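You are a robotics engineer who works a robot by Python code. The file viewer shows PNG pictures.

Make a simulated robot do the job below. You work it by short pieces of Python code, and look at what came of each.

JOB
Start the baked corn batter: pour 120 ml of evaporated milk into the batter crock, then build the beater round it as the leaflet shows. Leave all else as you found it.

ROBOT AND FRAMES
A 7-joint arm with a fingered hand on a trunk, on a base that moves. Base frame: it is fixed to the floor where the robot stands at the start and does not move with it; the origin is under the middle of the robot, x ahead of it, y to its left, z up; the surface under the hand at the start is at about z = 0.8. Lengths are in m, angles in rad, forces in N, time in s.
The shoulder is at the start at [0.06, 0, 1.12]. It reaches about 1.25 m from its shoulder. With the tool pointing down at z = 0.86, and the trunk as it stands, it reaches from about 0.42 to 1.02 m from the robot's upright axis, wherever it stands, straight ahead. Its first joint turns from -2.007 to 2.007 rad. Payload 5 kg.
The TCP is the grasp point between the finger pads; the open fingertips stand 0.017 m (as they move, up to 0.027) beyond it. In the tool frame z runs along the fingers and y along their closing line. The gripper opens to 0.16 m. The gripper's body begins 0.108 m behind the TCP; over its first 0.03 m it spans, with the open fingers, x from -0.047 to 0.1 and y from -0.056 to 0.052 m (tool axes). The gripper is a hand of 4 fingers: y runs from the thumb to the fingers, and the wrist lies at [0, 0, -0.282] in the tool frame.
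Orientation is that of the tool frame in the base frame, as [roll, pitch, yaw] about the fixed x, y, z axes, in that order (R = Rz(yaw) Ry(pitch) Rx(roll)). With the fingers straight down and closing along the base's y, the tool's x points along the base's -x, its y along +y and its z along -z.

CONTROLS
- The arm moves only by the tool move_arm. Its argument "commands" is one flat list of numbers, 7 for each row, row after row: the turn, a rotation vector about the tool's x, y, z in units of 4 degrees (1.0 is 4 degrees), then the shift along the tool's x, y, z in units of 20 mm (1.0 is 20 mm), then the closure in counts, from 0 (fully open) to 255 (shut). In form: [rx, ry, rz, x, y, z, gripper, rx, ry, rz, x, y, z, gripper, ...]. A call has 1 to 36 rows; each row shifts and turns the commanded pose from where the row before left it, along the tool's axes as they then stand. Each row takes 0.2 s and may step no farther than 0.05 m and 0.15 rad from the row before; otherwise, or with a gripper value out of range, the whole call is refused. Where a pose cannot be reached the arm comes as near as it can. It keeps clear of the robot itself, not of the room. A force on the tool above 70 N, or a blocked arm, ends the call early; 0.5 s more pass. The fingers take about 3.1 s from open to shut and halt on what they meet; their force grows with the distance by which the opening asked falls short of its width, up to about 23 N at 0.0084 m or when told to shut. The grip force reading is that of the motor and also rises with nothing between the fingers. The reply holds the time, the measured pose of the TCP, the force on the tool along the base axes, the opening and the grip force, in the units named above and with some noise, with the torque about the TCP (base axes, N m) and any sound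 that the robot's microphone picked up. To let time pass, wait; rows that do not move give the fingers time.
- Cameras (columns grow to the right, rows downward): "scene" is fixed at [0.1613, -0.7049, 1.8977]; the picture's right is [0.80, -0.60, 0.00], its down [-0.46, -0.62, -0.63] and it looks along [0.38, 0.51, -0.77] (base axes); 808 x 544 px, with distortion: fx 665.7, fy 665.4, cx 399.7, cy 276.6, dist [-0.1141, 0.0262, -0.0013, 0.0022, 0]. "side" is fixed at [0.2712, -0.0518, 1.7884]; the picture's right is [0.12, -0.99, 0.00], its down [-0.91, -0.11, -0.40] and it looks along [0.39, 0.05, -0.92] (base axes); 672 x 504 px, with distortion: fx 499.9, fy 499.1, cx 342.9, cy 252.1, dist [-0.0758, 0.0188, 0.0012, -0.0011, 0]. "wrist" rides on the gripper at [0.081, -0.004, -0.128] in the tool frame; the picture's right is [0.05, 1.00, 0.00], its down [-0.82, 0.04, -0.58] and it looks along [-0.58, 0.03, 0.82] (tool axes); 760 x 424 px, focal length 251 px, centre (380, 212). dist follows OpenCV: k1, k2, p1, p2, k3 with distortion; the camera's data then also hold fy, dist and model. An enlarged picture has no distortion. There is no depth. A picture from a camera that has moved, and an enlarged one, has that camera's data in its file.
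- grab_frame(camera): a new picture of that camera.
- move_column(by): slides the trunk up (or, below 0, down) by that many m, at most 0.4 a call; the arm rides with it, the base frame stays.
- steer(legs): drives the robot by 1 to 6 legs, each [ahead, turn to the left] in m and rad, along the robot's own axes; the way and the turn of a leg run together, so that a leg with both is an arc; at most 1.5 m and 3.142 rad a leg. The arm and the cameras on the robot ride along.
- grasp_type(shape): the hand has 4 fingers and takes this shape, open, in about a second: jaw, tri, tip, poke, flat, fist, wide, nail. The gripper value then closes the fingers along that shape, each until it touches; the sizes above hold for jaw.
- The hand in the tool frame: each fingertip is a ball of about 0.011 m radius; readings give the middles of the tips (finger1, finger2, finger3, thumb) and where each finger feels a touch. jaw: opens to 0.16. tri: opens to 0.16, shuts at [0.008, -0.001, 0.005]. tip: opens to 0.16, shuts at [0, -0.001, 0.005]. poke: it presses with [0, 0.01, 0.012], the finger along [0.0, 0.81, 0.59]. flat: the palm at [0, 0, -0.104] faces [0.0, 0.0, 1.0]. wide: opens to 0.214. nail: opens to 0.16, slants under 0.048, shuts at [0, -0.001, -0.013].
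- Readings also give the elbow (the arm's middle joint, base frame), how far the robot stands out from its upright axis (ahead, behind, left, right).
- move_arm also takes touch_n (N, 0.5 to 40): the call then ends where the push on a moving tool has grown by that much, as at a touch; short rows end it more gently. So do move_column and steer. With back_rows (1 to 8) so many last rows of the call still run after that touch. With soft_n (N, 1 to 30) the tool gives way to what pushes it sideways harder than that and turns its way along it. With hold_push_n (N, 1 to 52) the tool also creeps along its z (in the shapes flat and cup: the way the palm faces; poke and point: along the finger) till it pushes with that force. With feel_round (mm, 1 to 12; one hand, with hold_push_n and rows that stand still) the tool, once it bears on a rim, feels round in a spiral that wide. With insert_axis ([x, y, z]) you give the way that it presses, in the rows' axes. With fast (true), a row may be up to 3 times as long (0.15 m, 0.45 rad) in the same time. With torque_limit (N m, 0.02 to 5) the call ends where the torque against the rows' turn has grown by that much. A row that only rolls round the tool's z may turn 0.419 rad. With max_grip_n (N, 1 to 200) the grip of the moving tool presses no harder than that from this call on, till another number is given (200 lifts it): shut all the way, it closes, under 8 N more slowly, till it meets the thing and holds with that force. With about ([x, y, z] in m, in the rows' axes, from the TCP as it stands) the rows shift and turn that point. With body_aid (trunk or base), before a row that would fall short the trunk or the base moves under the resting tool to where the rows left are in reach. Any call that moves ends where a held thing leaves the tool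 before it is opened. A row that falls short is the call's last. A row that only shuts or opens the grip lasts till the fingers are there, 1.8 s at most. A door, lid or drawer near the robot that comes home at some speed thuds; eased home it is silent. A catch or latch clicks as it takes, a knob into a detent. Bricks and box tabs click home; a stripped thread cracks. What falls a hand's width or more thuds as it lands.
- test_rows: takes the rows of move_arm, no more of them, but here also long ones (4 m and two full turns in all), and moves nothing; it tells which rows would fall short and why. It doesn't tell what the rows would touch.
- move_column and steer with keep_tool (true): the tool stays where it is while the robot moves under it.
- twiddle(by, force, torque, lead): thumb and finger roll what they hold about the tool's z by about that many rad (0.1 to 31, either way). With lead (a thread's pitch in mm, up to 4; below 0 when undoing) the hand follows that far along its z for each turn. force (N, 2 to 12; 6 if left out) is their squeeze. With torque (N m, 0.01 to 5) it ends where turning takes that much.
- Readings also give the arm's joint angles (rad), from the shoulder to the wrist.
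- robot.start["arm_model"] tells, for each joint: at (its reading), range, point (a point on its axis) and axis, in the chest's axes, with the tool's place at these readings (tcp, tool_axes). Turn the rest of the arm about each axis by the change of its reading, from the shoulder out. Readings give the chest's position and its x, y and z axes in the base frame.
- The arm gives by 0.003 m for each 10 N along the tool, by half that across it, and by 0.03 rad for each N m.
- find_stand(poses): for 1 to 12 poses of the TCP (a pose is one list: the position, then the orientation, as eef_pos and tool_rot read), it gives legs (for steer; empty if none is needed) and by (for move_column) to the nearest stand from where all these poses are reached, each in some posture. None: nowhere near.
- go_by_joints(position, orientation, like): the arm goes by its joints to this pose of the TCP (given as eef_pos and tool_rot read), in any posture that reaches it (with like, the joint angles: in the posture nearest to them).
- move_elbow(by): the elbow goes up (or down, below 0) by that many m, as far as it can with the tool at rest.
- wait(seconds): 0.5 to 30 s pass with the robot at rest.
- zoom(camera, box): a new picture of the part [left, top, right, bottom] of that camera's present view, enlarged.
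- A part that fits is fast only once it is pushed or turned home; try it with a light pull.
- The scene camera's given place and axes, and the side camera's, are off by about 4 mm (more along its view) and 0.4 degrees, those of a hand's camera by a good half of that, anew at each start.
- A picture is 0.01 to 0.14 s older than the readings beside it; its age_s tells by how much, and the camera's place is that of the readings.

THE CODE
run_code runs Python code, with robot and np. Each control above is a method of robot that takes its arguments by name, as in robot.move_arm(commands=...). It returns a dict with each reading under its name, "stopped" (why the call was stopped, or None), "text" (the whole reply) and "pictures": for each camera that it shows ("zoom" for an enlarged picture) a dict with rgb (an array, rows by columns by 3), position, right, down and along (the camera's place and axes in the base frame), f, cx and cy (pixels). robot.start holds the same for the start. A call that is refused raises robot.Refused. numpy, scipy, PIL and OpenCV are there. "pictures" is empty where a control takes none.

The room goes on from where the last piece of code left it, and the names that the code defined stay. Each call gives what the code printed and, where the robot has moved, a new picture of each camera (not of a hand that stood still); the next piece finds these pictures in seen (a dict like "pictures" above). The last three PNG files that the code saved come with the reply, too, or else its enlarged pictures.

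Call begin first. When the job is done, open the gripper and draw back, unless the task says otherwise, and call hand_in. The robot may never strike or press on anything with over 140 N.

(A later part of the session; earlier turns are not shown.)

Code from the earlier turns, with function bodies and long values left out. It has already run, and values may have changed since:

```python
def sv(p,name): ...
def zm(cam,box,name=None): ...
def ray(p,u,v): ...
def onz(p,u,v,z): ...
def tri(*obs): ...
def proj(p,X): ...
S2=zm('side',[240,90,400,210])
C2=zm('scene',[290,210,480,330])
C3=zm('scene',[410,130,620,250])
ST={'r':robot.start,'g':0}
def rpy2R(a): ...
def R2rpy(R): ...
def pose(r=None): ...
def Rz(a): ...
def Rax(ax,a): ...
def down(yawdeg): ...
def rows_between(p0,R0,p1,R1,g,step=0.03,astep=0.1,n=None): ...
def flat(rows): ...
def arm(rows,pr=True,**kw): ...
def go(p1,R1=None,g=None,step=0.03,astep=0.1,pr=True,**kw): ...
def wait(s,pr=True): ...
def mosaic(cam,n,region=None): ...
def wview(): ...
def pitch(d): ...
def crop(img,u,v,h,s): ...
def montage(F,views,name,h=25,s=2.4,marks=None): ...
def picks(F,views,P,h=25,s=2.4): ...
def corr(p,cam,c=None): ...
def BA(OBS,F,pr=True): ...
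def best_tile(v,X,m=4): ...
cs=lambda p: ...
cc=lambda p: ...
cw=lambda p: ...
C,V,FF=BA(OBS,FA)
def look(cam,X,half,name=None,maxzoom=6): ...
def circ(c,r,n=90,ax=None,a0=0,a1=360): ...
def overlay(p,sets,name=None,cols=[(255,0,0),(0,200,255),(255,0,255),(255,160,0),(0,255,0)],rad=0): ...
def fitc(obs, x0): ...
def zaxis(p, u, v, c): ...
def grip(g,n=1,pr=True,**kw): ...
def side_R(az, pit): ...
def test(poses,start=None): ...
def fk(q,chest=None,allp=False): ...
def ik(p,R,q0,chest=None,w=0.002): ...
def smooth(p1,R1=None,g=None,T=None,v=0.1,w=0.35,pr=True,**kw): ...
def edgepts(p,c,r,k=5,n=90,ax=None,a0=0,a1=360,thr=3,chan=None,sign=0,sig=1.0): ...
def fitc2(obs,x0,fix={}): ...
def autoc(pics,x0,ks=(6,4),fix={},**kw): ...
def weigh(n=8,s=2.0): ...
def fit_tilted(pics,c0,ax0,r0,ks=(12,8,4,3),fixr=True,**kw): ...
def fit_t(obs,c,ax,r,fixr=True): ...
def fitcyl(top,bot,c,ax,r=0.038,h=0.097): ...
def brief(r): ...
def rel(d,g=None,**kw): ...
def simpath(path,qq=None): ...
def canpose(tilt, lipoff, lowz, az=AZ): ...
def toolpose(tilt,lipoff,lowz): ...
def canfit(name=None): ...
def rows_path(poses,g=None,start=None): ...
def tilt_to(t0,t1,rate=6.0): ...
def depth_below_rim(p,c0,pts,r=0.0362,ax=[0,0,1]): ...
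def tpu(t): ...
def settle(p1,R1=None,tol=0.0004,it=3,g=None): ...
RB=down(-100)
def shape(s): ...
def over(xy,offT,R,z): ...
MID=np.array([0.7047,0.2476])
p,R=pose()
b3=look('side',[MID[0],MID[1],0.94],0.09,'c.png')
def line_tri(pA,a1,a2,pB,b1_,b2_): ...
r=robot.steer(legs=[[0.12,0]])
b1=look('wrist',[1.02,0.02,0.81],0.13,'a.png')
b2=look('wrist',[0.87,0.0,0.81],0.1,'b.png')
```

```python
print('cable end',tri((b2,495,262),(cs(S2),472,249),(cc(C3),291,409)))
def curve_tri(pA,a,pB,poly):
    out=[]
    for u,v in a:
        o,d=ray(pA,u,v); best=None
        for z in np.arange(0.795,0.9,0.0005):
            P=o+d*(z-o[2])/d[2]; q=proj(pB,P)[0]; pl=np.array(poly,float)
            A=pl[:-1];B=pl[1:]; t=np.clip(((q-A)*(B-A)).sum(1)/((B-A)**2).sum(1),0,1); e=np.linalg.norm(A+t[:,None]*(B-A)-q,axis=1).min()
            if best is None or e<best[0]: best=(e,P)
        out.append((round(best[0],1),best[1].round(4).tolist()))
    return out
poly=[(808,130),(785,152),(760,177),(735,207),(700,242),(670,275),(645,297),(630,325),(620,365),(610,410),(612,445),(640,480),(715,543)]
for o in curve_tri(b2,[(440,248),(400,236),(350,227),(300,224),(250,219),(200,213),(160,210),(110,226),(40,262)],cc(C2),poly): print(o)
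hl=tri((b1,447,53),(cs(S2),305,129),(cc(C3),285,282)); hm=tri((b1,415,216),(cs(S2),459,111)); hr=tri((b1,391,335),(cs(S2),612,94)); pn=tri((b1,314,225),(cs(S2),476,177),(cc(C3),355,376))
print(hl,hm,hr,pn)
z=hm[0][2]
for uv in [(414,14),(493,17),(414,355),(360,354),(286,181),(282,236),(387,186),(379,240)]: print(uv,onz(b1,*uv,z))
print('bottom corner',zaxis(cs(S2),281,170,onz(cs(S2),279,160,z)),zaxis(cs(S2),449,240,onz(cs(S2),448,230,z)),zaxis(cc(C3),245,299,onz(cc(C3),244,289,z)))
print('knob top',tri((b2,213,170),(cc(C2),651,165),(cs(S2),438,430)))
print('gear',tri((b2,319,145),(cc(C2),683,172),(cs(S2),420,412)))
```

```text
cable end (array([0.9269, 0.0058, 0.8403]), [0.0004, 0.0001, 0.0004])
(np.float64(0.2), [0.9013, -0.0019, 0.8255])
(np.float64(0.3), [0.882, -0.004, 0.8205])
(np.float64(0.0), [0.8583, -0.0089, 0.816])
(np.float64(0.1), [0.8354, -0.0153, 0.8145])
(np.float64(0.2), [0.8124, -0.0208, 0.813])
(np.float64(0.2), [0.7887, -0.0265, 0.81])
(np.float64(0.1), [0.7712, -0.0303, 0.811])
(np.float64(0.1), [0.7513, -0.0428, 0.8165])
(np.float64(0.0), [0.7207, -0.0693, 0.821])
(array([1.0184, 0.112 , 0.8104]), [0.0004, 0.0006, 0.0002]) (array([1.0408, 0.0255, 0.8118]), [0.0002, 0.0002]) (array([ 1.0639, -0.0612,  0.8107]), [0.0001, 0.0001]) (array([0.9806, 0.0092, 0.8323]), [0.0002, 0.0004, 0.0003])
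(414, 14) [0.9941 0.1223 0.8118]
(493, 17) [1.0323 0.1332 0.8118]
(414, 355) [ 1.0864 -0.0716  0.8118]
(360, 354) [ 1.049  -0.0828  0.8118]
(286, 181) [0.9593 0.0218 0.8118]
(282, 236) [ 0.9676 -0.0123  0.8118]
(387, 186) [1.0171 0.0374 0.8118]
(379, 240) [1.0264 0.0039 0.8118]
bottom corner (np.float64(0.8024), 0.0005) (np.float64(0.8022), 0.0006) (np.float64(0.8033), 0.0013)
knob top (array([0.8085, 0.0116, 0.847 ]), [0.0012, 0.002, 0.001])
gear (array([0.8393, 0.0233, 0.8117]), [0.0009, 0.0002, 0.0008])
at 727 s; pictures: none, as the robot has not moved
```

```python
HL,HM,HR=np.array([1.0184,0.112,0.811]),np.array([1.0410,0.0255,0.811]),np.array([1.0639,-0.0612,0.811])
tb=(HL-HR)/np.linalg.norm(HL-HR); nb=np.array([tb[1],-tb[0],0]); yawb=np.degrees(np.arctan2(-nb[0],nb[1])); print(yawb,nb)
RBr=down(yawb)
G=HM-0.030*nb-0.008*tb+0.001*nb
smooth([G[0],G[1],0.88],RBr,g=70,v=0.06)
wait(0.5)
go([G[0],G[1],0.84],RBr,step=0.005,touch_n=3)
wait(0.5)
b1=look('wrist',HM,0.12,'a.png'); print(proj(b1,[HL,HM,HR]))
look('scene',HM+[0,0,0.05],0.15,'b.png'); print(ST['r']['joint angles'],ST['r']['elbow'])
```

```text
-75.28086477460913 [0.9672 0.2541 0.    ]
t=730.7 pos=[1.0155 0.0098 0.8806] rpy=[179.9  -0.1 104.7] F=[-0.7, -0.7, 0.4] M=[0.04, 0.0, -0.02] w=0.1157 gf=0.1
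t=731.2 pos=[1.0155 0.0095 0.8804] rpy=[179.7  -0.1 104.7] F=[0.2, -0.5, 0.4] M=[0.01, -0.01, -0.01] w=0.1157 gf=0.1 | mean force: [0.02, 0.1, 0.56]
t=733.4 pos=[1.0154 0.0102 0.8393] rpy=[179.7  -0.1 104.7] F=[0.4, 0.3, -0.5] M=[0.01, 0.0, -0.02] w=0.1157 gf=0.1
t=733.9 pos=[1.0153 0.0103 0.8395] rpy=[179.7  -0.1 104.7] F=[-0.2, -0.9, -0.1] M=[0.0, 0.02, -0.02] w=0.1157 gf=0.0 | mean force: [0.38, -0.49, -0.34]
[[414.6895   1.3423]
 [379.9526 206.4315]
 [361.4418 317.6459]]
[-0.021, 0.983, -0.017, 1.227, 0.019, 0.927, -0.258] [0.6175, 0.0075, 1.364]
at 734 s; pictures: scene, wrist, side, a.png, b.png
```

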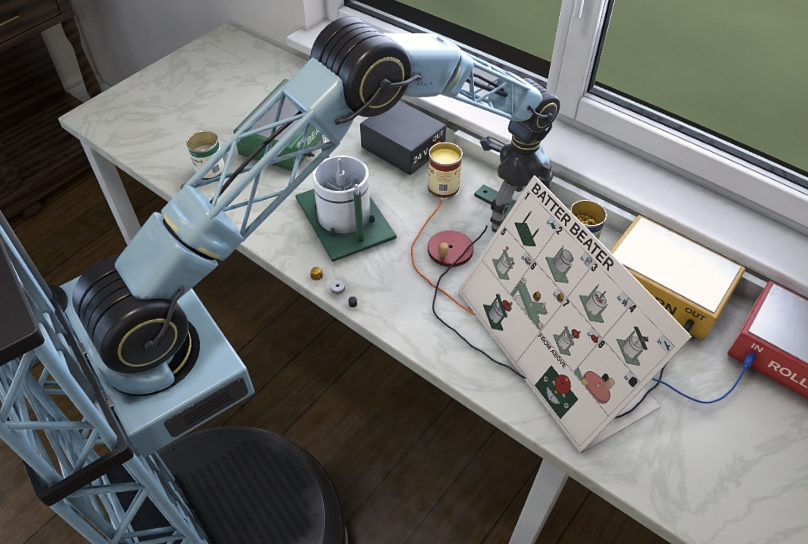

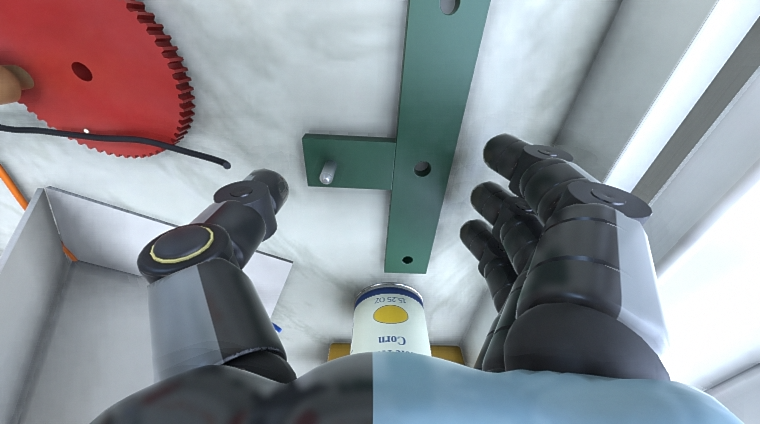

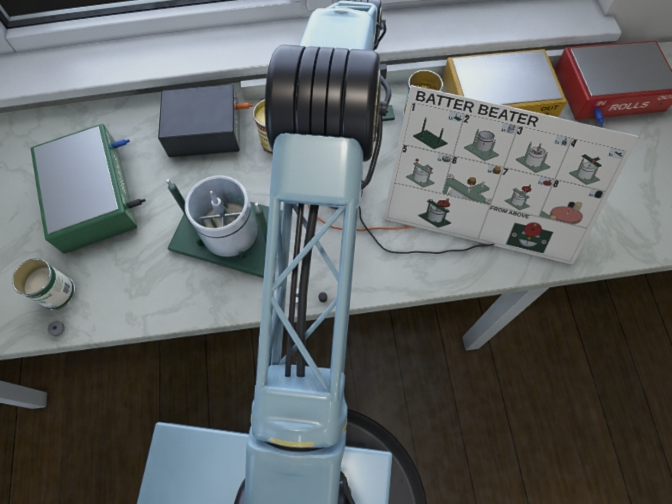

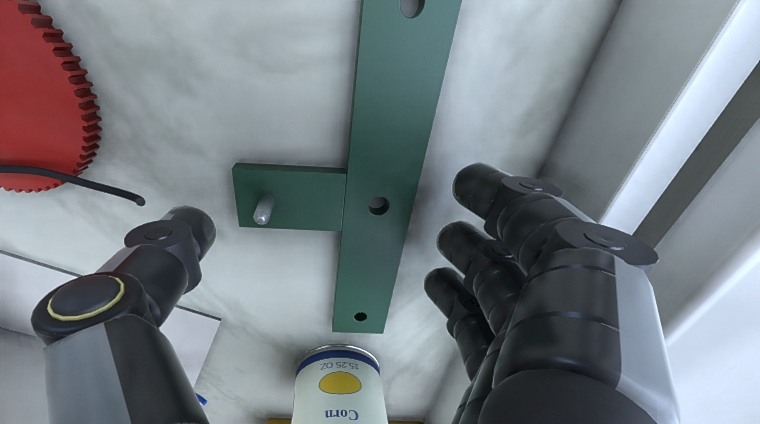

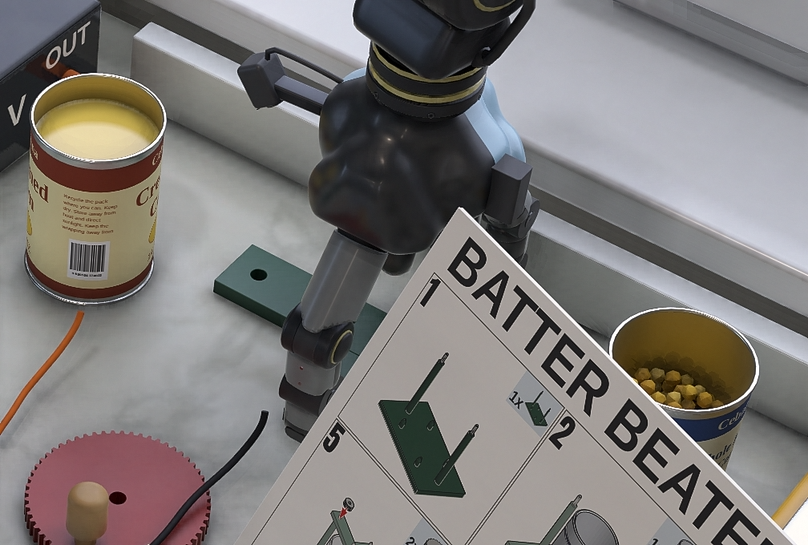

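```python
p,R=pose()
r=go([G[0]-0.001,G[1],0.810],RBr,step=0.002,touch_n=5)
wait(0.6)
r=arm([[0,0,0,0,0,0,g] for g in (82,92,100,110,125,150)]+[[0,0,0,0,0,0,150]]*2,max_grip_n=18,hold_push_n=5)
print(r['fingertips'])
b0=look('wrist',HM,0.1,'a.png')
PGr,RGr=pose()
go(PGr+[0,0,0.010],None,step=0.002)
wait(1); b1=look('wrist',HM+[0,0,0.01],0.1,'b.png')
wait(5); b2=look('wrist',HM+[0,0,0.01],0.1,'c.png'); print(ST['r']['fingertips'])
```

```text
t=737.2 pos=[1.0147 0.0112 0.8185] rpy=[179.9   0.2 104.9] F=[0.2, 0.2, 1.3] M=[0.09, -0.08, 0.05] w=0.1151 gf=0.1 STOP:stopped in row 14: the force on the tool changed by as much as was asked; the commanded pose now lies on the r | touch: [[0.031, 0.0732, 0.0177], None, None, None]
t=737.9 pos=[1.0146 0.0111 0.8185] rpy=[-180.     0.2  104.9] F=[-0.8, 0.3, 1.6] M=[0.07, -0.14, 0.04] w=0.1151 gf=0.1 | mean force: [-0.43, -0.1, 1.58] | touch: [[0.0309, 0.0731, 0.0173], None, None, None]
t=740.2 pos=[1.0145 0.0101 0.8194] rpy=[179.6   0.2 104.9] F=[1.7, -0.7, 6.3] M=[0.04, -0.15, 0.03] w=0.0978 gf=17.8 | mean force: [0.83, 0.34, 4.65] | touch: [[0.0314, 0.0542, 0.0102], [-0.0002, 0.0562, 0.0127], [-0.03, 0.0546, 0.0113], [-0.0005, -0.0491, 0.0086]]
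[[0.0304, 0.0618, 0.0061], [-0.0003, 0.06, 0.0072], [-0.0297, 0.0596, 0.0066], [-0.0001, -0.0596, 0.0055]]
t=741.7 pos=[1.0141 0.0102 0.8275] rpy=[179.7   0.2 104.9] F=[-0.2, -0.9, 2.5] M=[0.05, -0.1, 0.01] w=0.0715 gf=17.0 | touch: [[0.0326, 0.0492, 0.0186], [0.0011, 0.0487, 0.0183], [-0.0287, 0.0482, 0.0179], [-0.0039, -0.051, 0.0147]]
t=742.7 pos=[1.0144 0.0102 0.8274] rpy=[179.7   0.2 104.9] F=[-0.3, 0.3, 2.3] M=[0.0, -0.18, -0.02] w=0.0718 gf=15.6 | mean force: [-0.53, -0.15, 2.21] | touch: [[0.0324, 0.0499, 0.0183], [0.0011, 0.0484, 0.0179], [-0.0285, 0.0477, 0.0183], [-0.004, -0.0502, 0.0155]]
t=747.7 pos=[1.0144 0.0102 0.8274] rpy=[179.7   0.2 104.9] F=[-0.3, 0.2, 3.5] M=[0.04, -0.13, 0.02] w=0.0718 gf=15.6 | mean force: [-0.01, -0.36, 2.43] | touch: [[0.0311, 0.048, 0.0181], [0.001, 0.0474, 0.0171], [-0.0295, 0.0474, 0.0182], [-0.0042, -0.0505, 0.0148]]
[[0.0298, 0.0482, 0.0064], [0.0001, 0.0478, 0.0059], [-0.0298, 0.0469, 0.0055], [0.0006, -0.0471, 0.0044]]
at 748 s; pictures: scene, wrist, side, a.png, b.png, c.png
```

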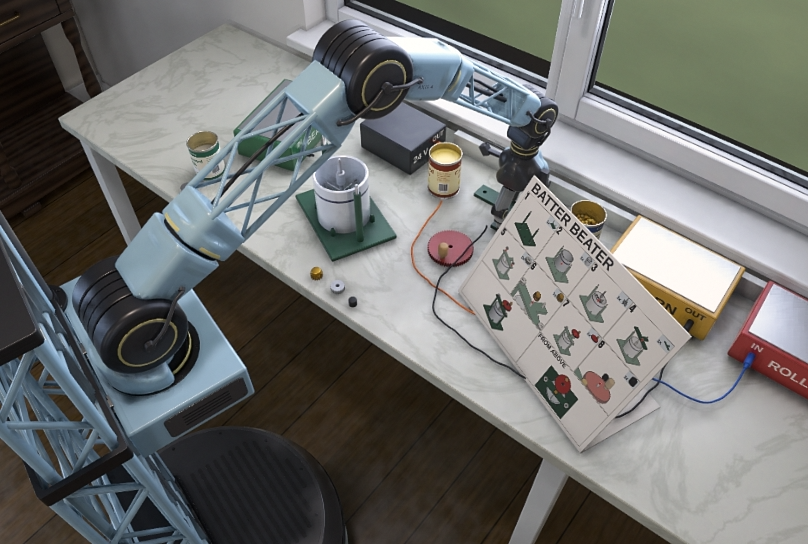

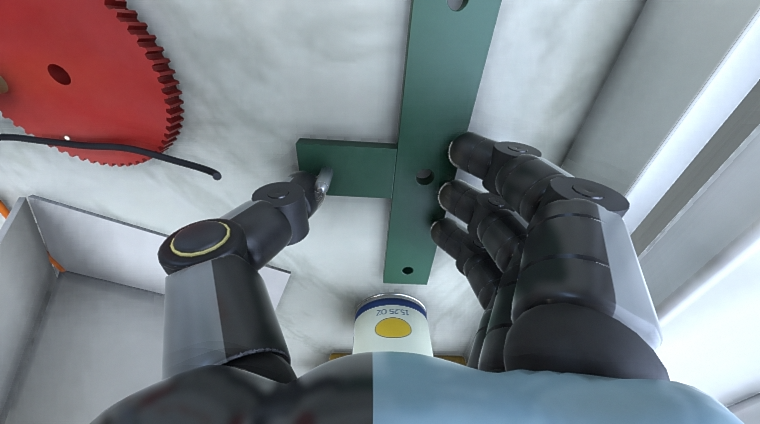

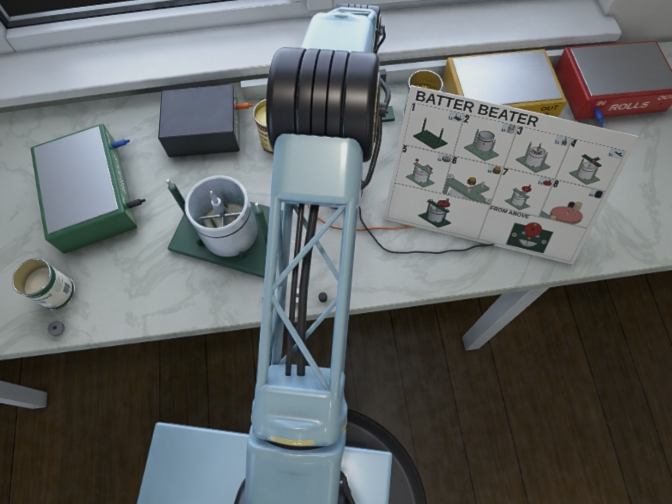

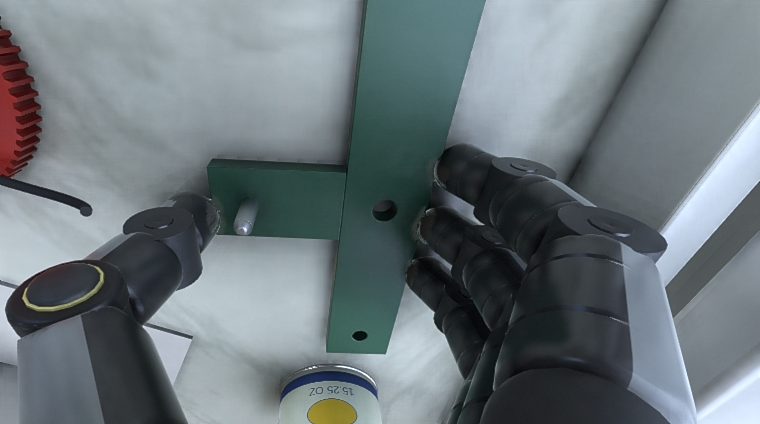

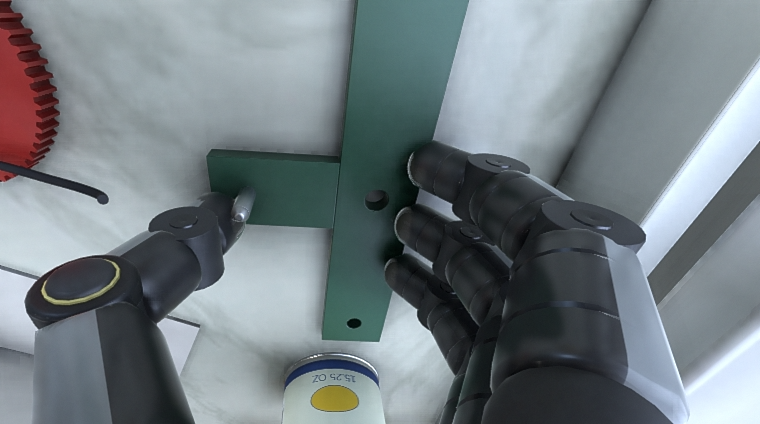

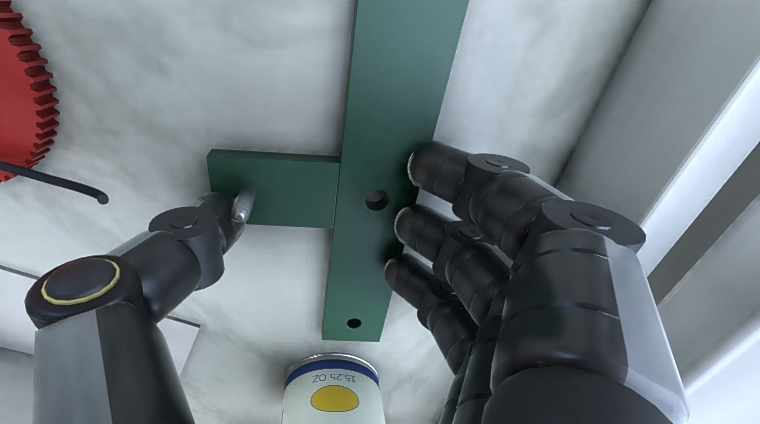

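```python
rel([0,0,0.006],step=0.003)
grip(72,2)
wait(0.5)
b1=look('wrist',HM,0.13,'a.png')
p,R=pose()
r=go([G[0]-0.001,G[1]+0.003,0.810],RBr,step=0.002,touch_n=10)
wait(0.6)
r=arm([[0,0,0,0,0,0,g] for g in (84,94,100,106,112,120)]+[[0,0,0,0,0,0,120]]*2,max_grip_n=200,hold_push_n=12)
print(r['fingertips'])
for i in range(7):
    r=arm([[0,0,0,0,0,-0.05,120]]+[[0,0,0,0,0,0,120]]*3); print('   ',r['fingertips'])
    if r['gripper_width']<0.092: break
b2=look('wrist',HM,0.06,'b.png')
```

```text
t=748.5 pos=[1.0151 0.0104 0.8313] rpy=[-180.     0.1  104.8] F=[0.1, 0.5, -3.6] M=[-0.09, 0.04, 0.03] w=0.0718 gf=16.0 | touch: [[0.0318, 0.0487, 0.0185], [0.0005, 0.0477, 0.0174], [-0.0294, 0.0478, 0.0181], [-0.0038, -0.0498, 0.0156]]
t=749.8 pos=[1.0142 0.0095 0.8309] rpy=[-180.     0.1  104.8] F=[0.1, -0.4, -0.2] M=[-0.03, -0.01, 0.0] w=0.1143 gf=0.0 | mean force: [0.08, -0.1, -0.99]
t=750.3 pos=[1.0142 0.0095 0.8309] rpy=[-180.     0.1  104.8] F=[-0.9, 0.8, 0.2] M=[-0.02, -0.02, 0.02] w=0.1146 gf=0.0 | mean force: [0.23, -0.22, 0.04]
t=753.2 pos=[1.0144 0.0128 0.8185] rpy=[179.9   0.1 104.6] F=[-1.6, -0.7, 4.0] M=[0.05, -0.17, 0.0] w=0.1149 gf=0.0 STOP:stopped in row 11: the force on the tool changed by as much as was asked; the commanded pose now lies on the r | touch: [[0.0333, 0.0719, 0.0173], [0.0011, 0.0718, 0.0182], [-0.0286, 0.0729, 0.0178], None]
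t=753.8 pos=[1.0143 0.0127 0.8188] rpy=[180.    0.1 104.5] F=[0.2, -0.1, 2.8] M=[0.02, -0.12, -0.02] w=0.1149 gf=0.0 | mean force: [-0.73, -0.32, 2.27] | touch: [None, [0.0013, 0.0722, 0.018], [-0.0289, 0.0737, 0.0174], None]
t=756.1 pos=[1.0149 0.0132 0.8187] rpy=[179.8   0.1 104.5] F=[0.2, 0.7, 11.7] M=[0.03, -0.2, 0.0] w=0.0965 gf=23.2 | mean force: [0.95, 0.33, 10.96] | touch: [[0.0309, 0.0564, 0.011], [-0.0006, 0.0549, 0.0118], [-0.0302, 0.0553, 0.0121], [0.0, -0.0488, 0.0079]]
[[0.0296, 0.0615, 0.0057], [0.0003, 0.0599, 0.0054], [-0.0296, 0.0594, 0.006], [-0.0003, -0.0579, 0.0047]]
t=757.0 pos=[1.0148 0.0138 0.8178] rpy=[179.9   0.1 104.5] F=[0.4, 2.0, 9.0] M=[0.04, -0.18, 0.01] w=0.0961 gf=22.9 | mean force: [1.0, 1.51, 8.89] | touch: [[0.0309, 0.0546, 0.0102], [0.0006, 0.0538, 0.0106], [-0.0299, 0.0552, 0.0113], [0.0004, -0.0488, 0.0075]]
    [[0.0296, 0.0615, 0.0057], [0.0003, 0.0599, 0.0054], [-0.0296, 0.0594, 0.006], [-0.0003, -0.0579, 0.0047]]
t=757.9 pos=[1.0147 0.0138 0.8178] rpy=[179.9   0.1 104.5] F=[2.0, 0.1, 8.5] M=[0.02, -0.15, -0.02] w=0.0961 gf=22.8 | mean force: [2.41, 0.56, 8.51] | touch: [[0.0314, 0.0551, 0.0098], [0.001, 0.0536, 0.0106], [-0.0302, 0.0543, 0.0109], [-0.0009, -0.0487, 0.0076]]
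    [[0.0296, 0.0615, 0.0057], [0.0003, 0.0599, 0.0054], [-0.0296, 0.0594, 0.006], [-0.0003, -0.0579, 0.0047]]
t=758.8 pos=[1.0147 0.0138 0.8179] rpy=[179.9   0.1 104.5] F=[3.1, 0.7, 5.9] M=[0.03, -0.16, 0.02] w=0.0961 gf=22.6 | mean force: [3.21, 0.31, 6.3] | touch: [[0.0309, 0.0537, 0.0099], [-0.0005, 0.0537, 0.0102], [-0.0303, 0.0531, 0.0107], [0.0002, -0.0485, 0.0076]]
    [[0.0296, 0.0615, 0.0057], [0.0003, 0.0599, 0.0054], [-0.0296, 0.0594, 0.006], [-0.0003, -0.0579, 0.0047]]
t=759.7 pos=[1.0144 0.0138 0.818 ] rpy=[180.    0.1 104.5] F=[2.8, 0.4, 4.7] M=[-0.02, -0.1, -0.02] w=0.0963 gf=23.2 | mean force: [2.93, -0.01, 4.69] | touch: [[0.0312, 0.054, 0.0103], [-0.0003, 0.0533, 0.0096], [-0.03, 0.0541, 0.0104], [0.0004, -0.0488, 0.0087]]
    [[0.0296, 0.0615, 0.0057], [0.0003, 0.0599, 0.0054], [-0.0296, 0.0594, 0.006], [-0.0003, -0.0579, 0.0047]]
t=760.6 pos=[1.0144 0.0137 0.8181] rpy=[-179.9    0.1  104.5] F=[1.7, 1.9, 2.2] M=[-0.02, -0.1, 0.01] w=0.0956 gf=22.8 | mean force: [1.77, 1.1, 2.91] | touch: [[0.0311, 0.0529, 0.0092], [0.0001, 0.0521, 0.0083], [-0.0304, 0.0539, 0.0092], [-0.0006, -0.0489, 0.0093]]
    [[0.0302, 0.0601, 0.0064], [0.0003, 0.0599, 0.0054], [-0.0296, 0.0594, 0.006], [-0.0003, -0.0579, 0.0047]]
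t=761.9 pos=[1.0157 0.0133 0.8193] rpy=[-179.6    0.1  104.6] F=[0.8, 0.8, 2.1] M=[0.01, 0.04, 0.02] w=0.0967 gf=4.9 | mean force: [1.11, 0.91, 1.8] | touch: [[0.0304, 0.0537, 0.0098], [-0.0002, 0.0541, 0.0107], [-0.0303, 0.0509, 0.0094], [-0.0001, -0.051, 0.0094]]
    [[0.0302, 0.0601, 0.0064], [0.0003, 0.0599, 0.0054], [-0.0299, 0.0588, 0.0055], [0.0004, -0.0599, 0.0034]]
t=762.8 pos=[1.013  0.013  0.8196] rpy=[-179.6    0.1  104.6] F=[0.1, -0.7, 0.5] M=[-0.03, 0.05, 0.01] w=0.0970 gf=6.3 | mean force: [0.76, -0.38, 0.01] | touch: [[0.0302, 0.0503, 0.0084], [0.0002, 0.0509, 0.0094], [-0.0302, 0.0508, 0.0087], [0.0001, -0.051, 0.01]]
    [[0.0302, 0.0601, 0.0064], [0.0003, 0.0599, 0.0054], [-0.0299, 0.0588, 0.0055], [0.0004, -0.0595, 0.0037]]
at 763 s; pictures: scene, wrist, side, a.png, b.png
```

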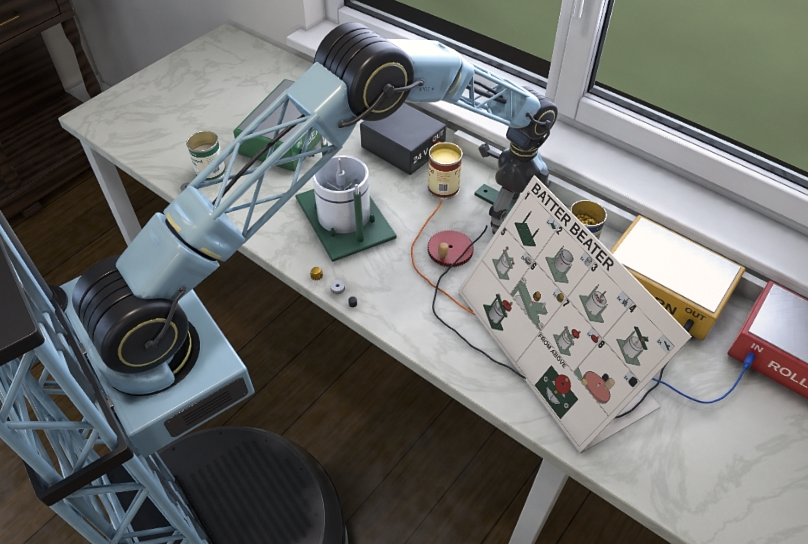

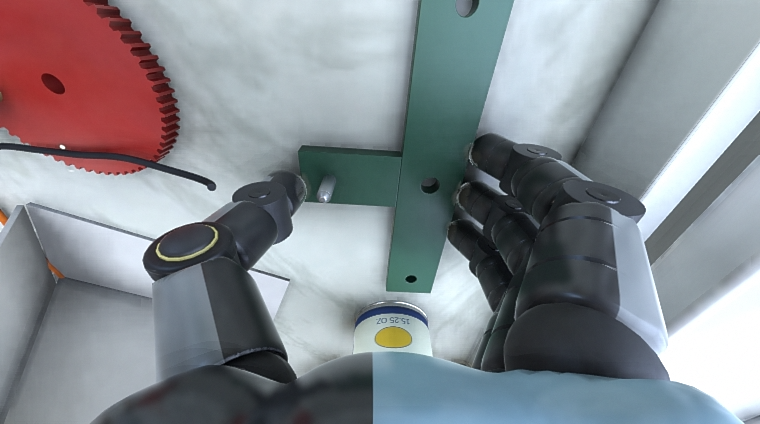

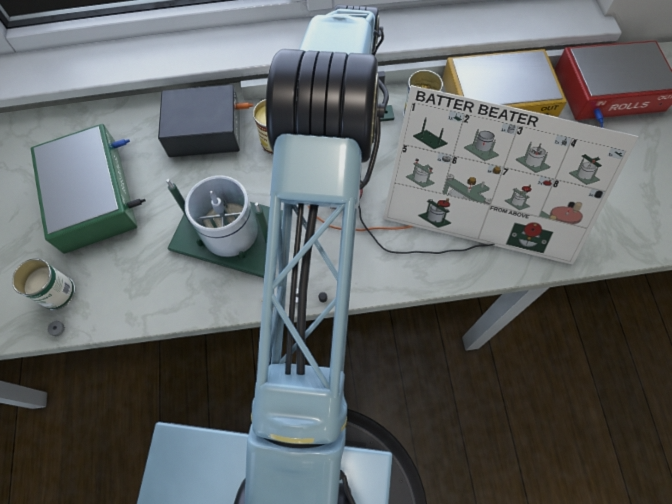

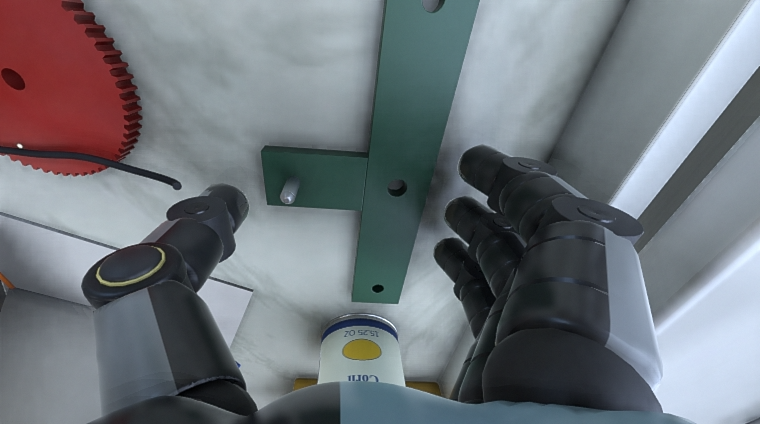

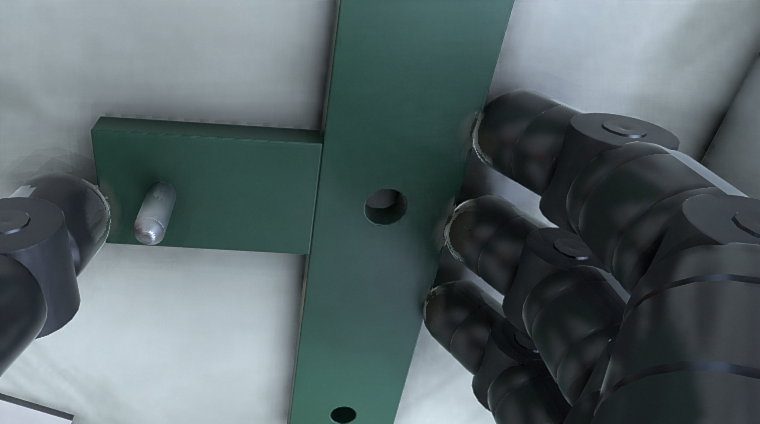

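```python
grip(76,2)
rel([0,0,0.005],step=0.003)
RBr2=Rax(tb,np.radians(-1.7))@RBr
p,R=pose(); go([G[0]-0.001,G[1]+0.005,p[2]],RBr2); wait(0.5)
r=go([G[0]-0.001,G[1]+0.005,0.810],RBr2,step=0.002,touch_n=10)
wait(0.6)
r=arm([[0,0,0,0,0,0,g] for g in (86,94,100,106,112,120)]+[[0,0,0,0,0,0,120]]*2,max_grip_n=16,hold_push_n=14)
print(r['fingertips'])
for i in range(6):
    r=arm([[0,0,0,0,0,-0.1,120]]+[[0,0,0,0,0,0,120]]*2); print('   ',r['fingertips'])
    if r['gripper_width']<0.092: break
b2=look('wrist',HM,0.06,'b.png')
```

```text
t=764.6 pos=[1.0131 0.0131 0.8193] rpy=[-179.7    0.1  104.5] F=[-0.3, -0.6, 1.1] M=[-0.02, -0.01, 0.0] w=0.1094 gf=0.0 | mean force: [-0.07, 0.07, 0.24]
t=765.4 pos=[1.014  0.0122 0.8242] rpy=[-179.7    0.1  104.5] F=[-1.2, 0.5, 0.1] M=[0.01, 0.01, 0.0] w=0.1094 gf=0.1
t=766.2 pos=[1.0148 0.0155 0.8249] rpy=[178.2   0.  104.9] F=[-0.6, -0.2, -1.1] M=[0.03, -0.03, -0.01] w=0.1095 gf=0.1
t=766.7 pos=[1.0147 0.0156 0.8247] rpy=[178.2   0.  104.9] F=[0.0, 0.1, 0.8] M=[-0.03, -0.03, -0.02] w=0.1095 gf=0.0 | mean force: [0.11, -0.03, 0.22]
t=768.7 pos=[1.014  0.0163 0.8173] rpy=[179.2   0.  104.7] F=[0.9, 0.0, 2.5] M=[-0.07, 0.18, -0.01] w=0.1096 gf=0.1 STOP:stopped in row 8: the force on the tool changed by as much as was asked; the commanded pose now lies on the ro | touch: [None, None, None, [-0.0003, -0.0774, 0.0161]]
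t=769.3 pos=[1.0138 0.0162 0.8176] rpy=[178.9  -0.1 104.7] F=[0.5, 0.1, 1.3] M=[-0.03, 0.1, -0.01] w=0.1096 gf=0.1 | mean force: [0.38, 0.18, 1.91] | touch: [None, None, None, [-0.0008, -0.0765, 0.0166]]
t=771.5 pos=[1.0131 0.0152 0.8181] rpy=[179.2   0.  104.6] F=[-2.5, -1.4, 13.0] M=[-0.22, 0.53, 0.01] w=0.0957 gf=15.9 | mean force: [-2.52, -0.69, 11.8] | touch: [[0.03, 0.0521, 0.0096], [-0.0002, 0.0527, 0.0113], [-0.0315, 0.0535, 0.0109], [-0.0008, -0.0556, 0.0101]]
[[0.0304, 0.0594, 0.0072], [0.0004, 0.0581, 0.007], [-0.03, 0.0585, 0.0063], [0.0003, -0.0598, 0.0044]]
t=772.2 pos=[1.0133 0.0153 0.8182] rpy=[179.    0.1 104.6] F=[-1.0, -1.1, 9.0] M=[-0.09, 0.47, 0.0] w=0.0958 gf=15.7 | mean force: [-1.48, -1.25, 9.23] | touch: [[0.0302, 0.052, 0.0093], [-0.0005, 0.0512, 0.0092], [-0.0303, 0.0505, 0.0085], [0.0, -0.0538, 0.0091]]
    [[0.0304, 0.0594, 0.0072], [0.0004, 0.0581, 0.007], [-0.029, 0.0592, 0.0067], [0.0003, -0.0598, 0.0044]]
t=772.9 pos=[1.0132 0.0153 0.8182] rpy=[179.    0.1 104.6] F=[0.6, -0.8, 6.7] M=[-0.11, 0.41, -0.01] w=0.0958 gf=16.3 | mean force: [-0.19, -0.31, 6.83] | touch: [[0.0305, 0.0512, 0.0088], [0.0005, 0.0513, 0.0093], [-0.0305, 0.0502, 0.0092], [-0.0003, -0.0528, 0.0093]]
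    [[0.0304, 0.0594, 0.0072], [0.0004, 0.0581, 0.007], [-0.029, 0.0592, 0.0067], [0.0003, -0.0598, 0.0044]]
t=773.6 pos=[1.0133 0.0154 0.8183] rpy=[179.    0.  104.6] F=[-1.0, -1.0, 2.7] M=[-0.08, 0.29, 0.01] w=0.0958 gf=16.0 | mean force: [-1.35, -0.65, 3.64] | touch: [[0.0303, 0.051, 0.0085], [-0.0003, 0.0507, 0.009], [-0.0299, 0.0499, 0.0101], [-0.0005, -0.0509, 0.0075]]
    [[0.0304, 0.0594, 0.0072], [0.0004, 0.0581, 0.007], [-0.029, 0.0592, 0.0067], [0.0003, -0.0598, 0.0044]]
t=774.3 pos=[1.0127 0.0167 0.8196] rpy=[178.6   0.  104.7] F=[-0.4, -0.6, 0.8] M=[0.01, -0.01, 0.0] w=0.0960 gf=15.8 | mean force: [-0.99, -1.17, -0.15] | touch: [[0.03, 0.0519, 0.011], [0.0005, 0.0505, 0.0098], [-0.03, 0.0506, 0.0109], [0.0, -0.0499, 0.008]]
    [[0.0304, 0.0594, 0.0072], [0.0004, 0.0581, 0.007], [-0.029, 0.0592, 0.0067], [0.0, -0.0588, 0.0042]]
t=775.3 pos=[1.0133 0.0156 0.8244] rpy=[178.5   0.  104.7] F=[-1.0, 0.1, 4.8] M=[-0.02, 0.19, -0.03] w=0.0899 gf=5.2 | mean force: [-2.05, -0.46, 6.33] | touch: [[0.0303, 0.0518, 0.0155], [0.0001, 0.0515, 0.0151], None, [-0.0006, -0.0502, 0.0133]]
    [[0.0297, 0.0575, 0.0068], [-0.0001, 0.0571, 0.0067], [-0.0295, 0.0571, 0.0075], [-0.0002, -0.0561, 0.0043]]
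at 775 s; pictures: scene, wrist, side, b.png
```

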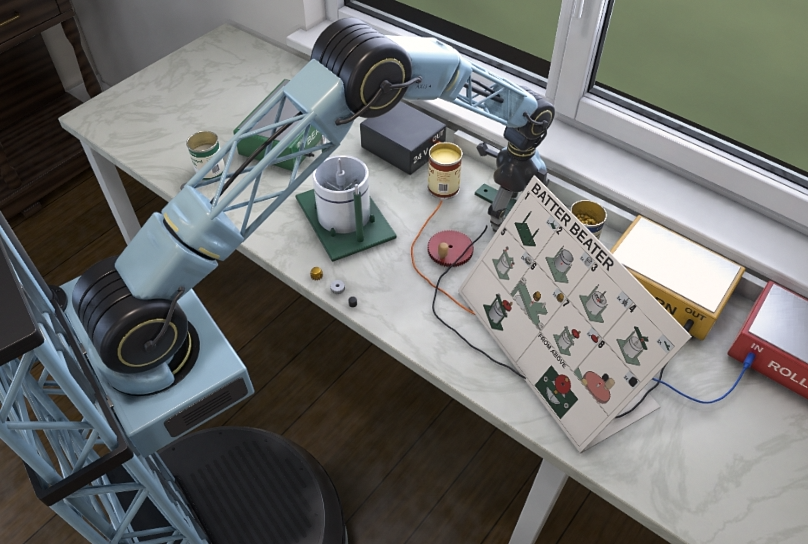

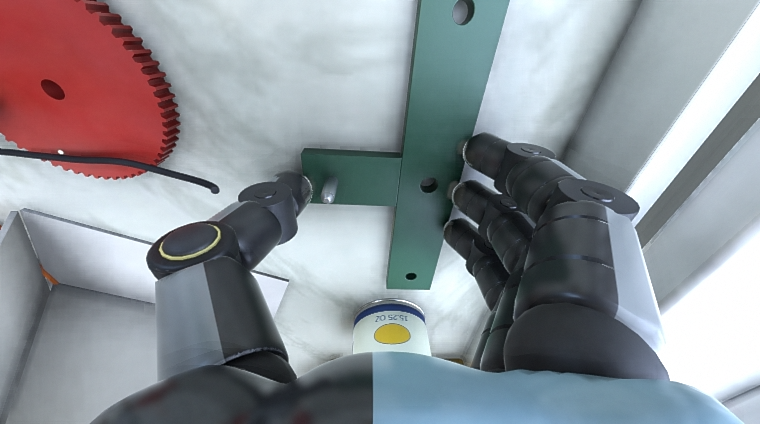

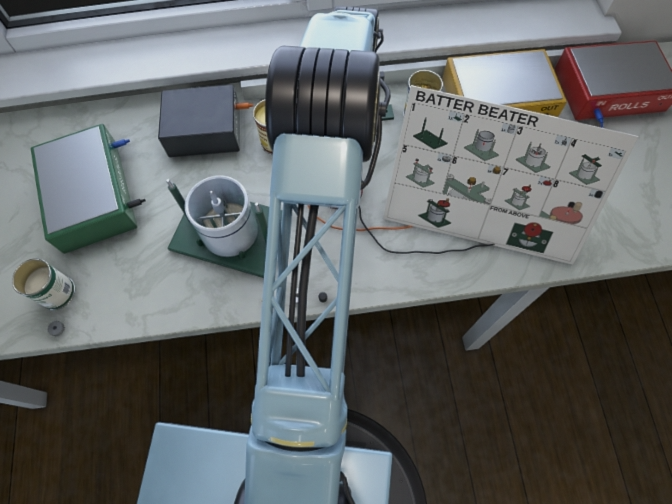

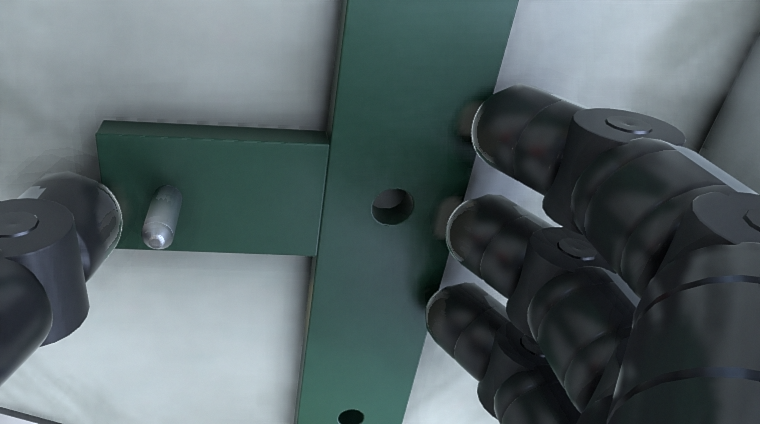

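```python
grip(76,2)
p,R=pose(); go(p+[0,0,0.02],R,step=0.01)
smooth([0.93,0.06,0.96],down(-120),v=0.08,w=0.5)
smooth([0.80,0.06,1.02],down(-120),v=0.08,w=0.5)
shape('nail')
for g in (140,170,180,190,200,215,235,255): 
    r=grip(g,2,False); print(g,r['gripper_width'],r['fingertips'],r['gripper_force'])
    p,R=pose()
    if g==190: look('wrist',p,0.04,'a.png'); look('scene',p+[0,0,0.03],0.07,'b.png')
    if g==255: look('scene',p+[0,0,0.03],0.07,'c.png')
```

```text
t=777.6 pos=[1.0133 0.0156 0.8249] rpy=[178.5   0.  104.7] F=[-0.4, 0.1, 0.5] M=[0.01, -0.03, -0.02] w=0.1121 gf=0.0 | mean force: [-0.31, -0.27, 1.09]
t=778.5 pos=[1.0147 0.0155 0.8421] rpy=[178.5   0.  104.7] F=[0.1, -0.5, -0.3] M=[0.01, 0.01, 0.02] w=0.1121 gf=0.0
t=782.0 pos=[0.9285 0.059  0.9582] rpy=[-179.9    0.1   59.9] F=[0.8, -0.5, 0.1] M=[-0.01, 0.0, -0.01] w=0.1121 gf=0.0
t=785.1 pos=[0.8002 0.0598 1.0204] rpy=[-180.    -0.1   60.2] F=[0.4, -0.4, 0.0] M=[0.0, 0.02, -0.01] w=0.1121 gf=0.2
t=786.0 pos=[0.8004 0.0599 1.0203] rpy=[-180.    -0.1   60.2] F=[-0.7, -0.2, -0.4] M=[0.01, 0.01, -0.02] w=0.1596 gf=0.0 [[0.0302, 0.1195, -0.0108], [-0.0004, 0.0905, 0.0072], [-0.0299, 0.1195, -0.0106], [-0.0007, -0.0902, 0.005]]
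140 0.0719 [[0.0299, 0.1237, -0.0147], [-0.0008, 0.0459, 0.007], [-0.0299, 0.1205, -0.0117], [0.0001, -0.0487, 0.0045]] 0.1
170 0.0533 [[0.0292, 0.1252, -0.0145], [0.0008, 0.0339, -0.0081], [-0.0294, 0.1193, -0.0106], [0.0, -0.0396, -0.0079]] 0.0
180 0.0473 [[0.0297, 0.1202, -0.0115], [-0.0004, 0.0327, -0.0121], [-0.0296, 0.1235, -0.0128], [-0.0004, -0.0363, -0.0137]] 0.0
190 0.0404 [[0.0301, 0.1218, -0.0131], [-0.0003, 0.0307, -0.0116], [-0.0305, 0.1193, -0.0102], [0.0001, -0.0336, -0.0139]] 0.1
200 0.033 [[0.0305, 0.1228, -0.0135], [-0.0004, 0.0278, -0.0109], [-0.0303, 0.1226, -0.0117], [-0.0011, -0.03, -0.0133]] 0.1
215 0.0247 [[0.0301, 0.1223, -0.0123], [-0.0001, 0.0231, -0.012], [-0.0291, 0.1211, -0.0119], [0.0005, -0.0256, -0.0138]] 0.0
235 0.0116 [[0.0303, 0.124, -0.0144], [0.0003, 0.0148, -0.0121], [-0.0307, 0.1238, -0.0136], [-0.0003, -0.0188, -0.0154]] 0.0
255 0.0 [[0.0299, 0.1183, -0.0094], [-0.0002, 0.0069, -0.0124], [-0.0299, 0.119, -0.0104], [-0.0001, -0.0111, -0.0142]] 16.2
at 799 s; pictures: scene, wrist, side, a.png, b.png, c.png
```

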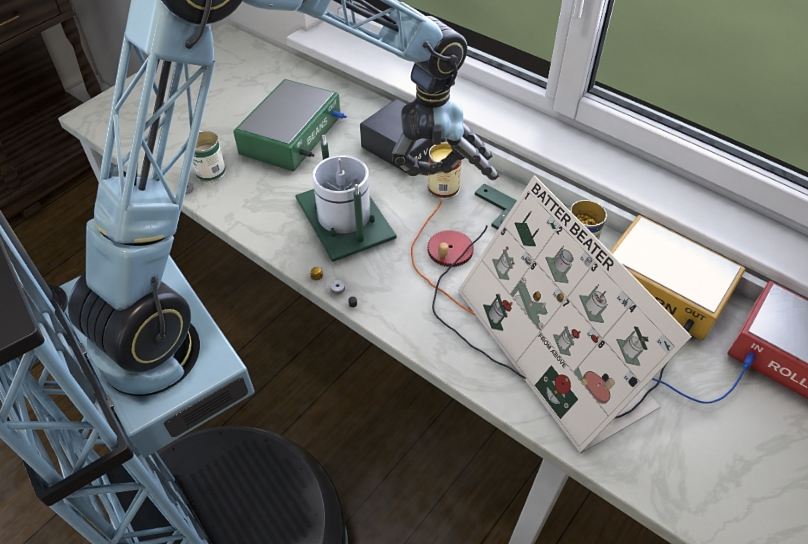

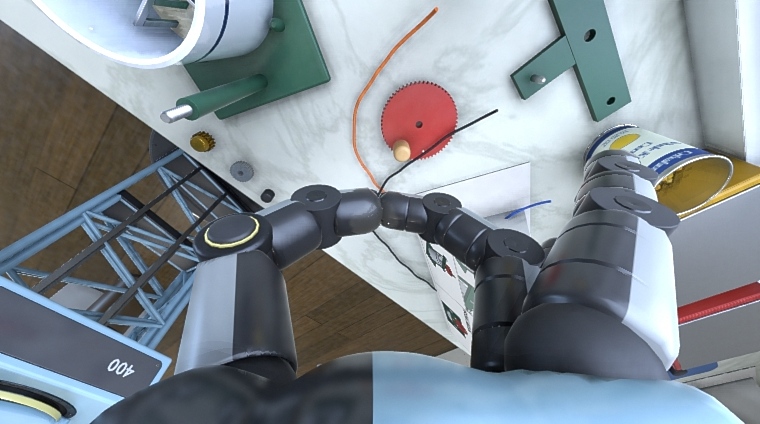

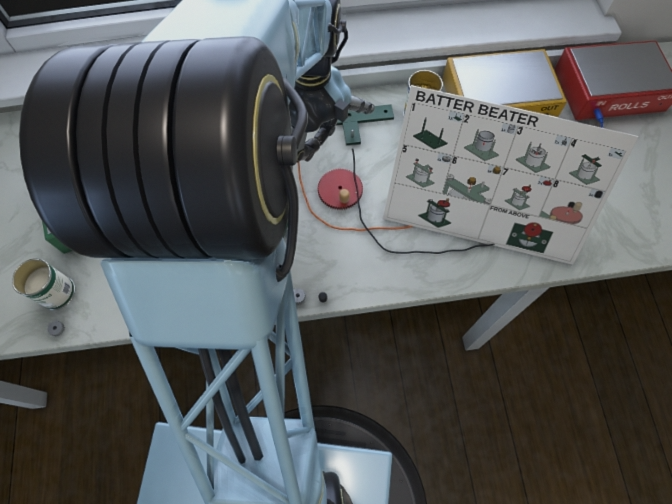

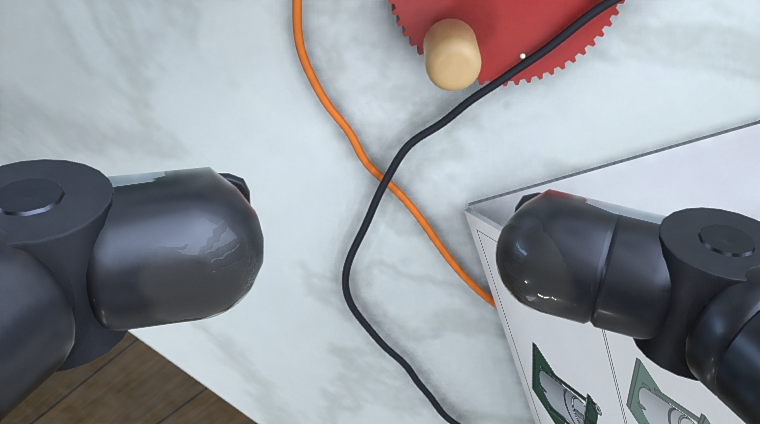

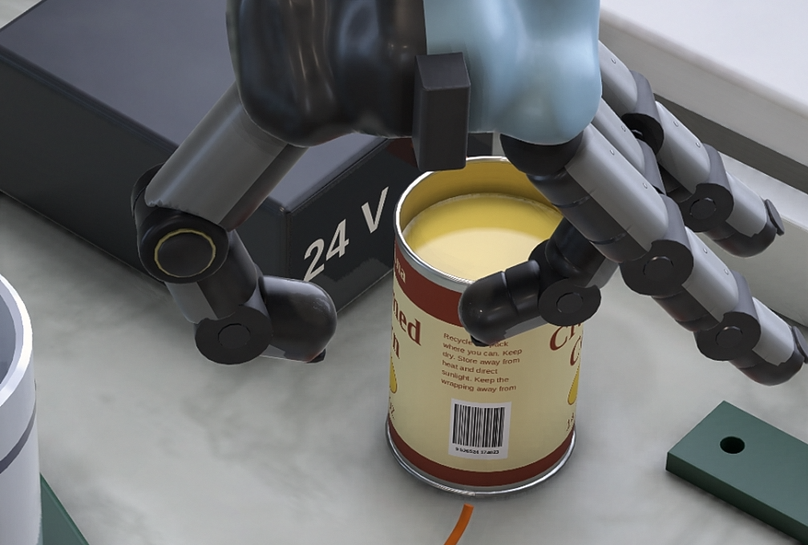

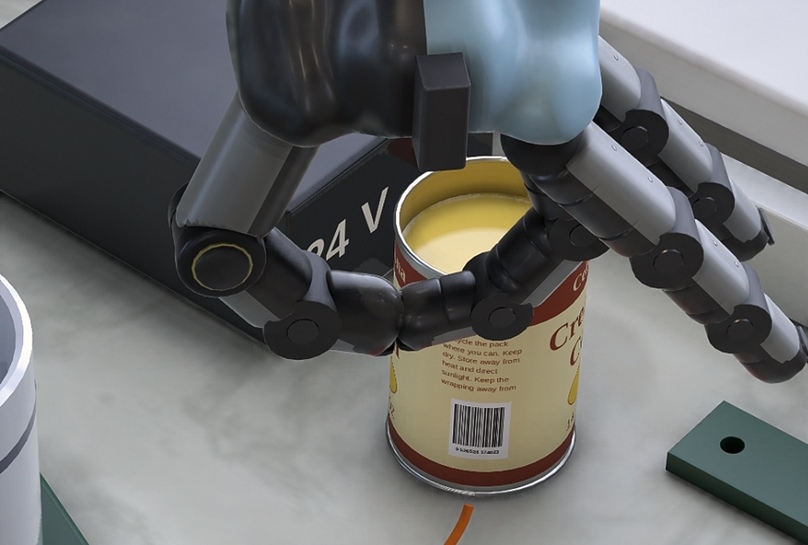

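```python
shape('tip')
PIN=np.array([0.9806,0.0092,0.8323])
smooth([0.93,0.05,0.96],RBr,g=215,v=0.08,w=0.5)
G=PIN+0.001*nb
smooth([G[0],G[1],0.86],RBr,g=215,v=0.06)
wait(0.6)
b1=look('wrist',PIN,0.04,'a.png'); print(proj(b1,PIN))
b2=look('wrist',HM,0.13,'b.png'); print(proj(b2,[HL,HM,HR]),ST['r']['fingertips'])
```

```text
t=799.7 pos=[0.8004 0.0599 1.0203] rpy=[-179.9   -0.1   60.2] F=[-0.2, 0.4, -0.1] M=[0.02, 0.05, 0.05] w=0.1575 gf=0.1 [[0.0291, 0.1244, -0.0143], [0.0003, 0.0822, 0.009], [-0.0295, 0.1158, -0.0077], [0.0005, -0.0872, 0.0061]]
t=803.2 pos=[0.9289 0.0512 0.9616] rpy=[179.6  -0.3 104.5] F=[0.0, -0.7, -0.3] M=[-0.03, -0.02, -0.02] w=0.0251 gf=0.1
t=806.7 pos=[0.9838 0.0094 0.8596] rpy=[-180.    -0.1  104.6] F=[-0.4, -0.1, -0.1] M=[0.0, 0.01, 0.03] w=0.0253 gf=0.1
t=807.3 pos=[0.9837 0.0091 0.8594] rpy=[179.9   0.1 104.6] F=[0.3, 0.0, -0.6] M=[0.01, 0.03, 0.03] w=0.0253 gf=0.1 | mean force: [-0.22, -0.03, -0.03]
[[379.1875 213.2097]]
[[425.6905  29.3833]
 [379.6774 211.5828]
 [353.1    318.0484]] [[0.0298, 0.1254, -0.0149], [0.0006, 0.0236, 0.0061], [-0.0303, 0.1252, -0.0148], [-0.0006, -0.0255, 0.0037]]
at 807 s; pictures: scene, wrist, side, a.png, b.png
```

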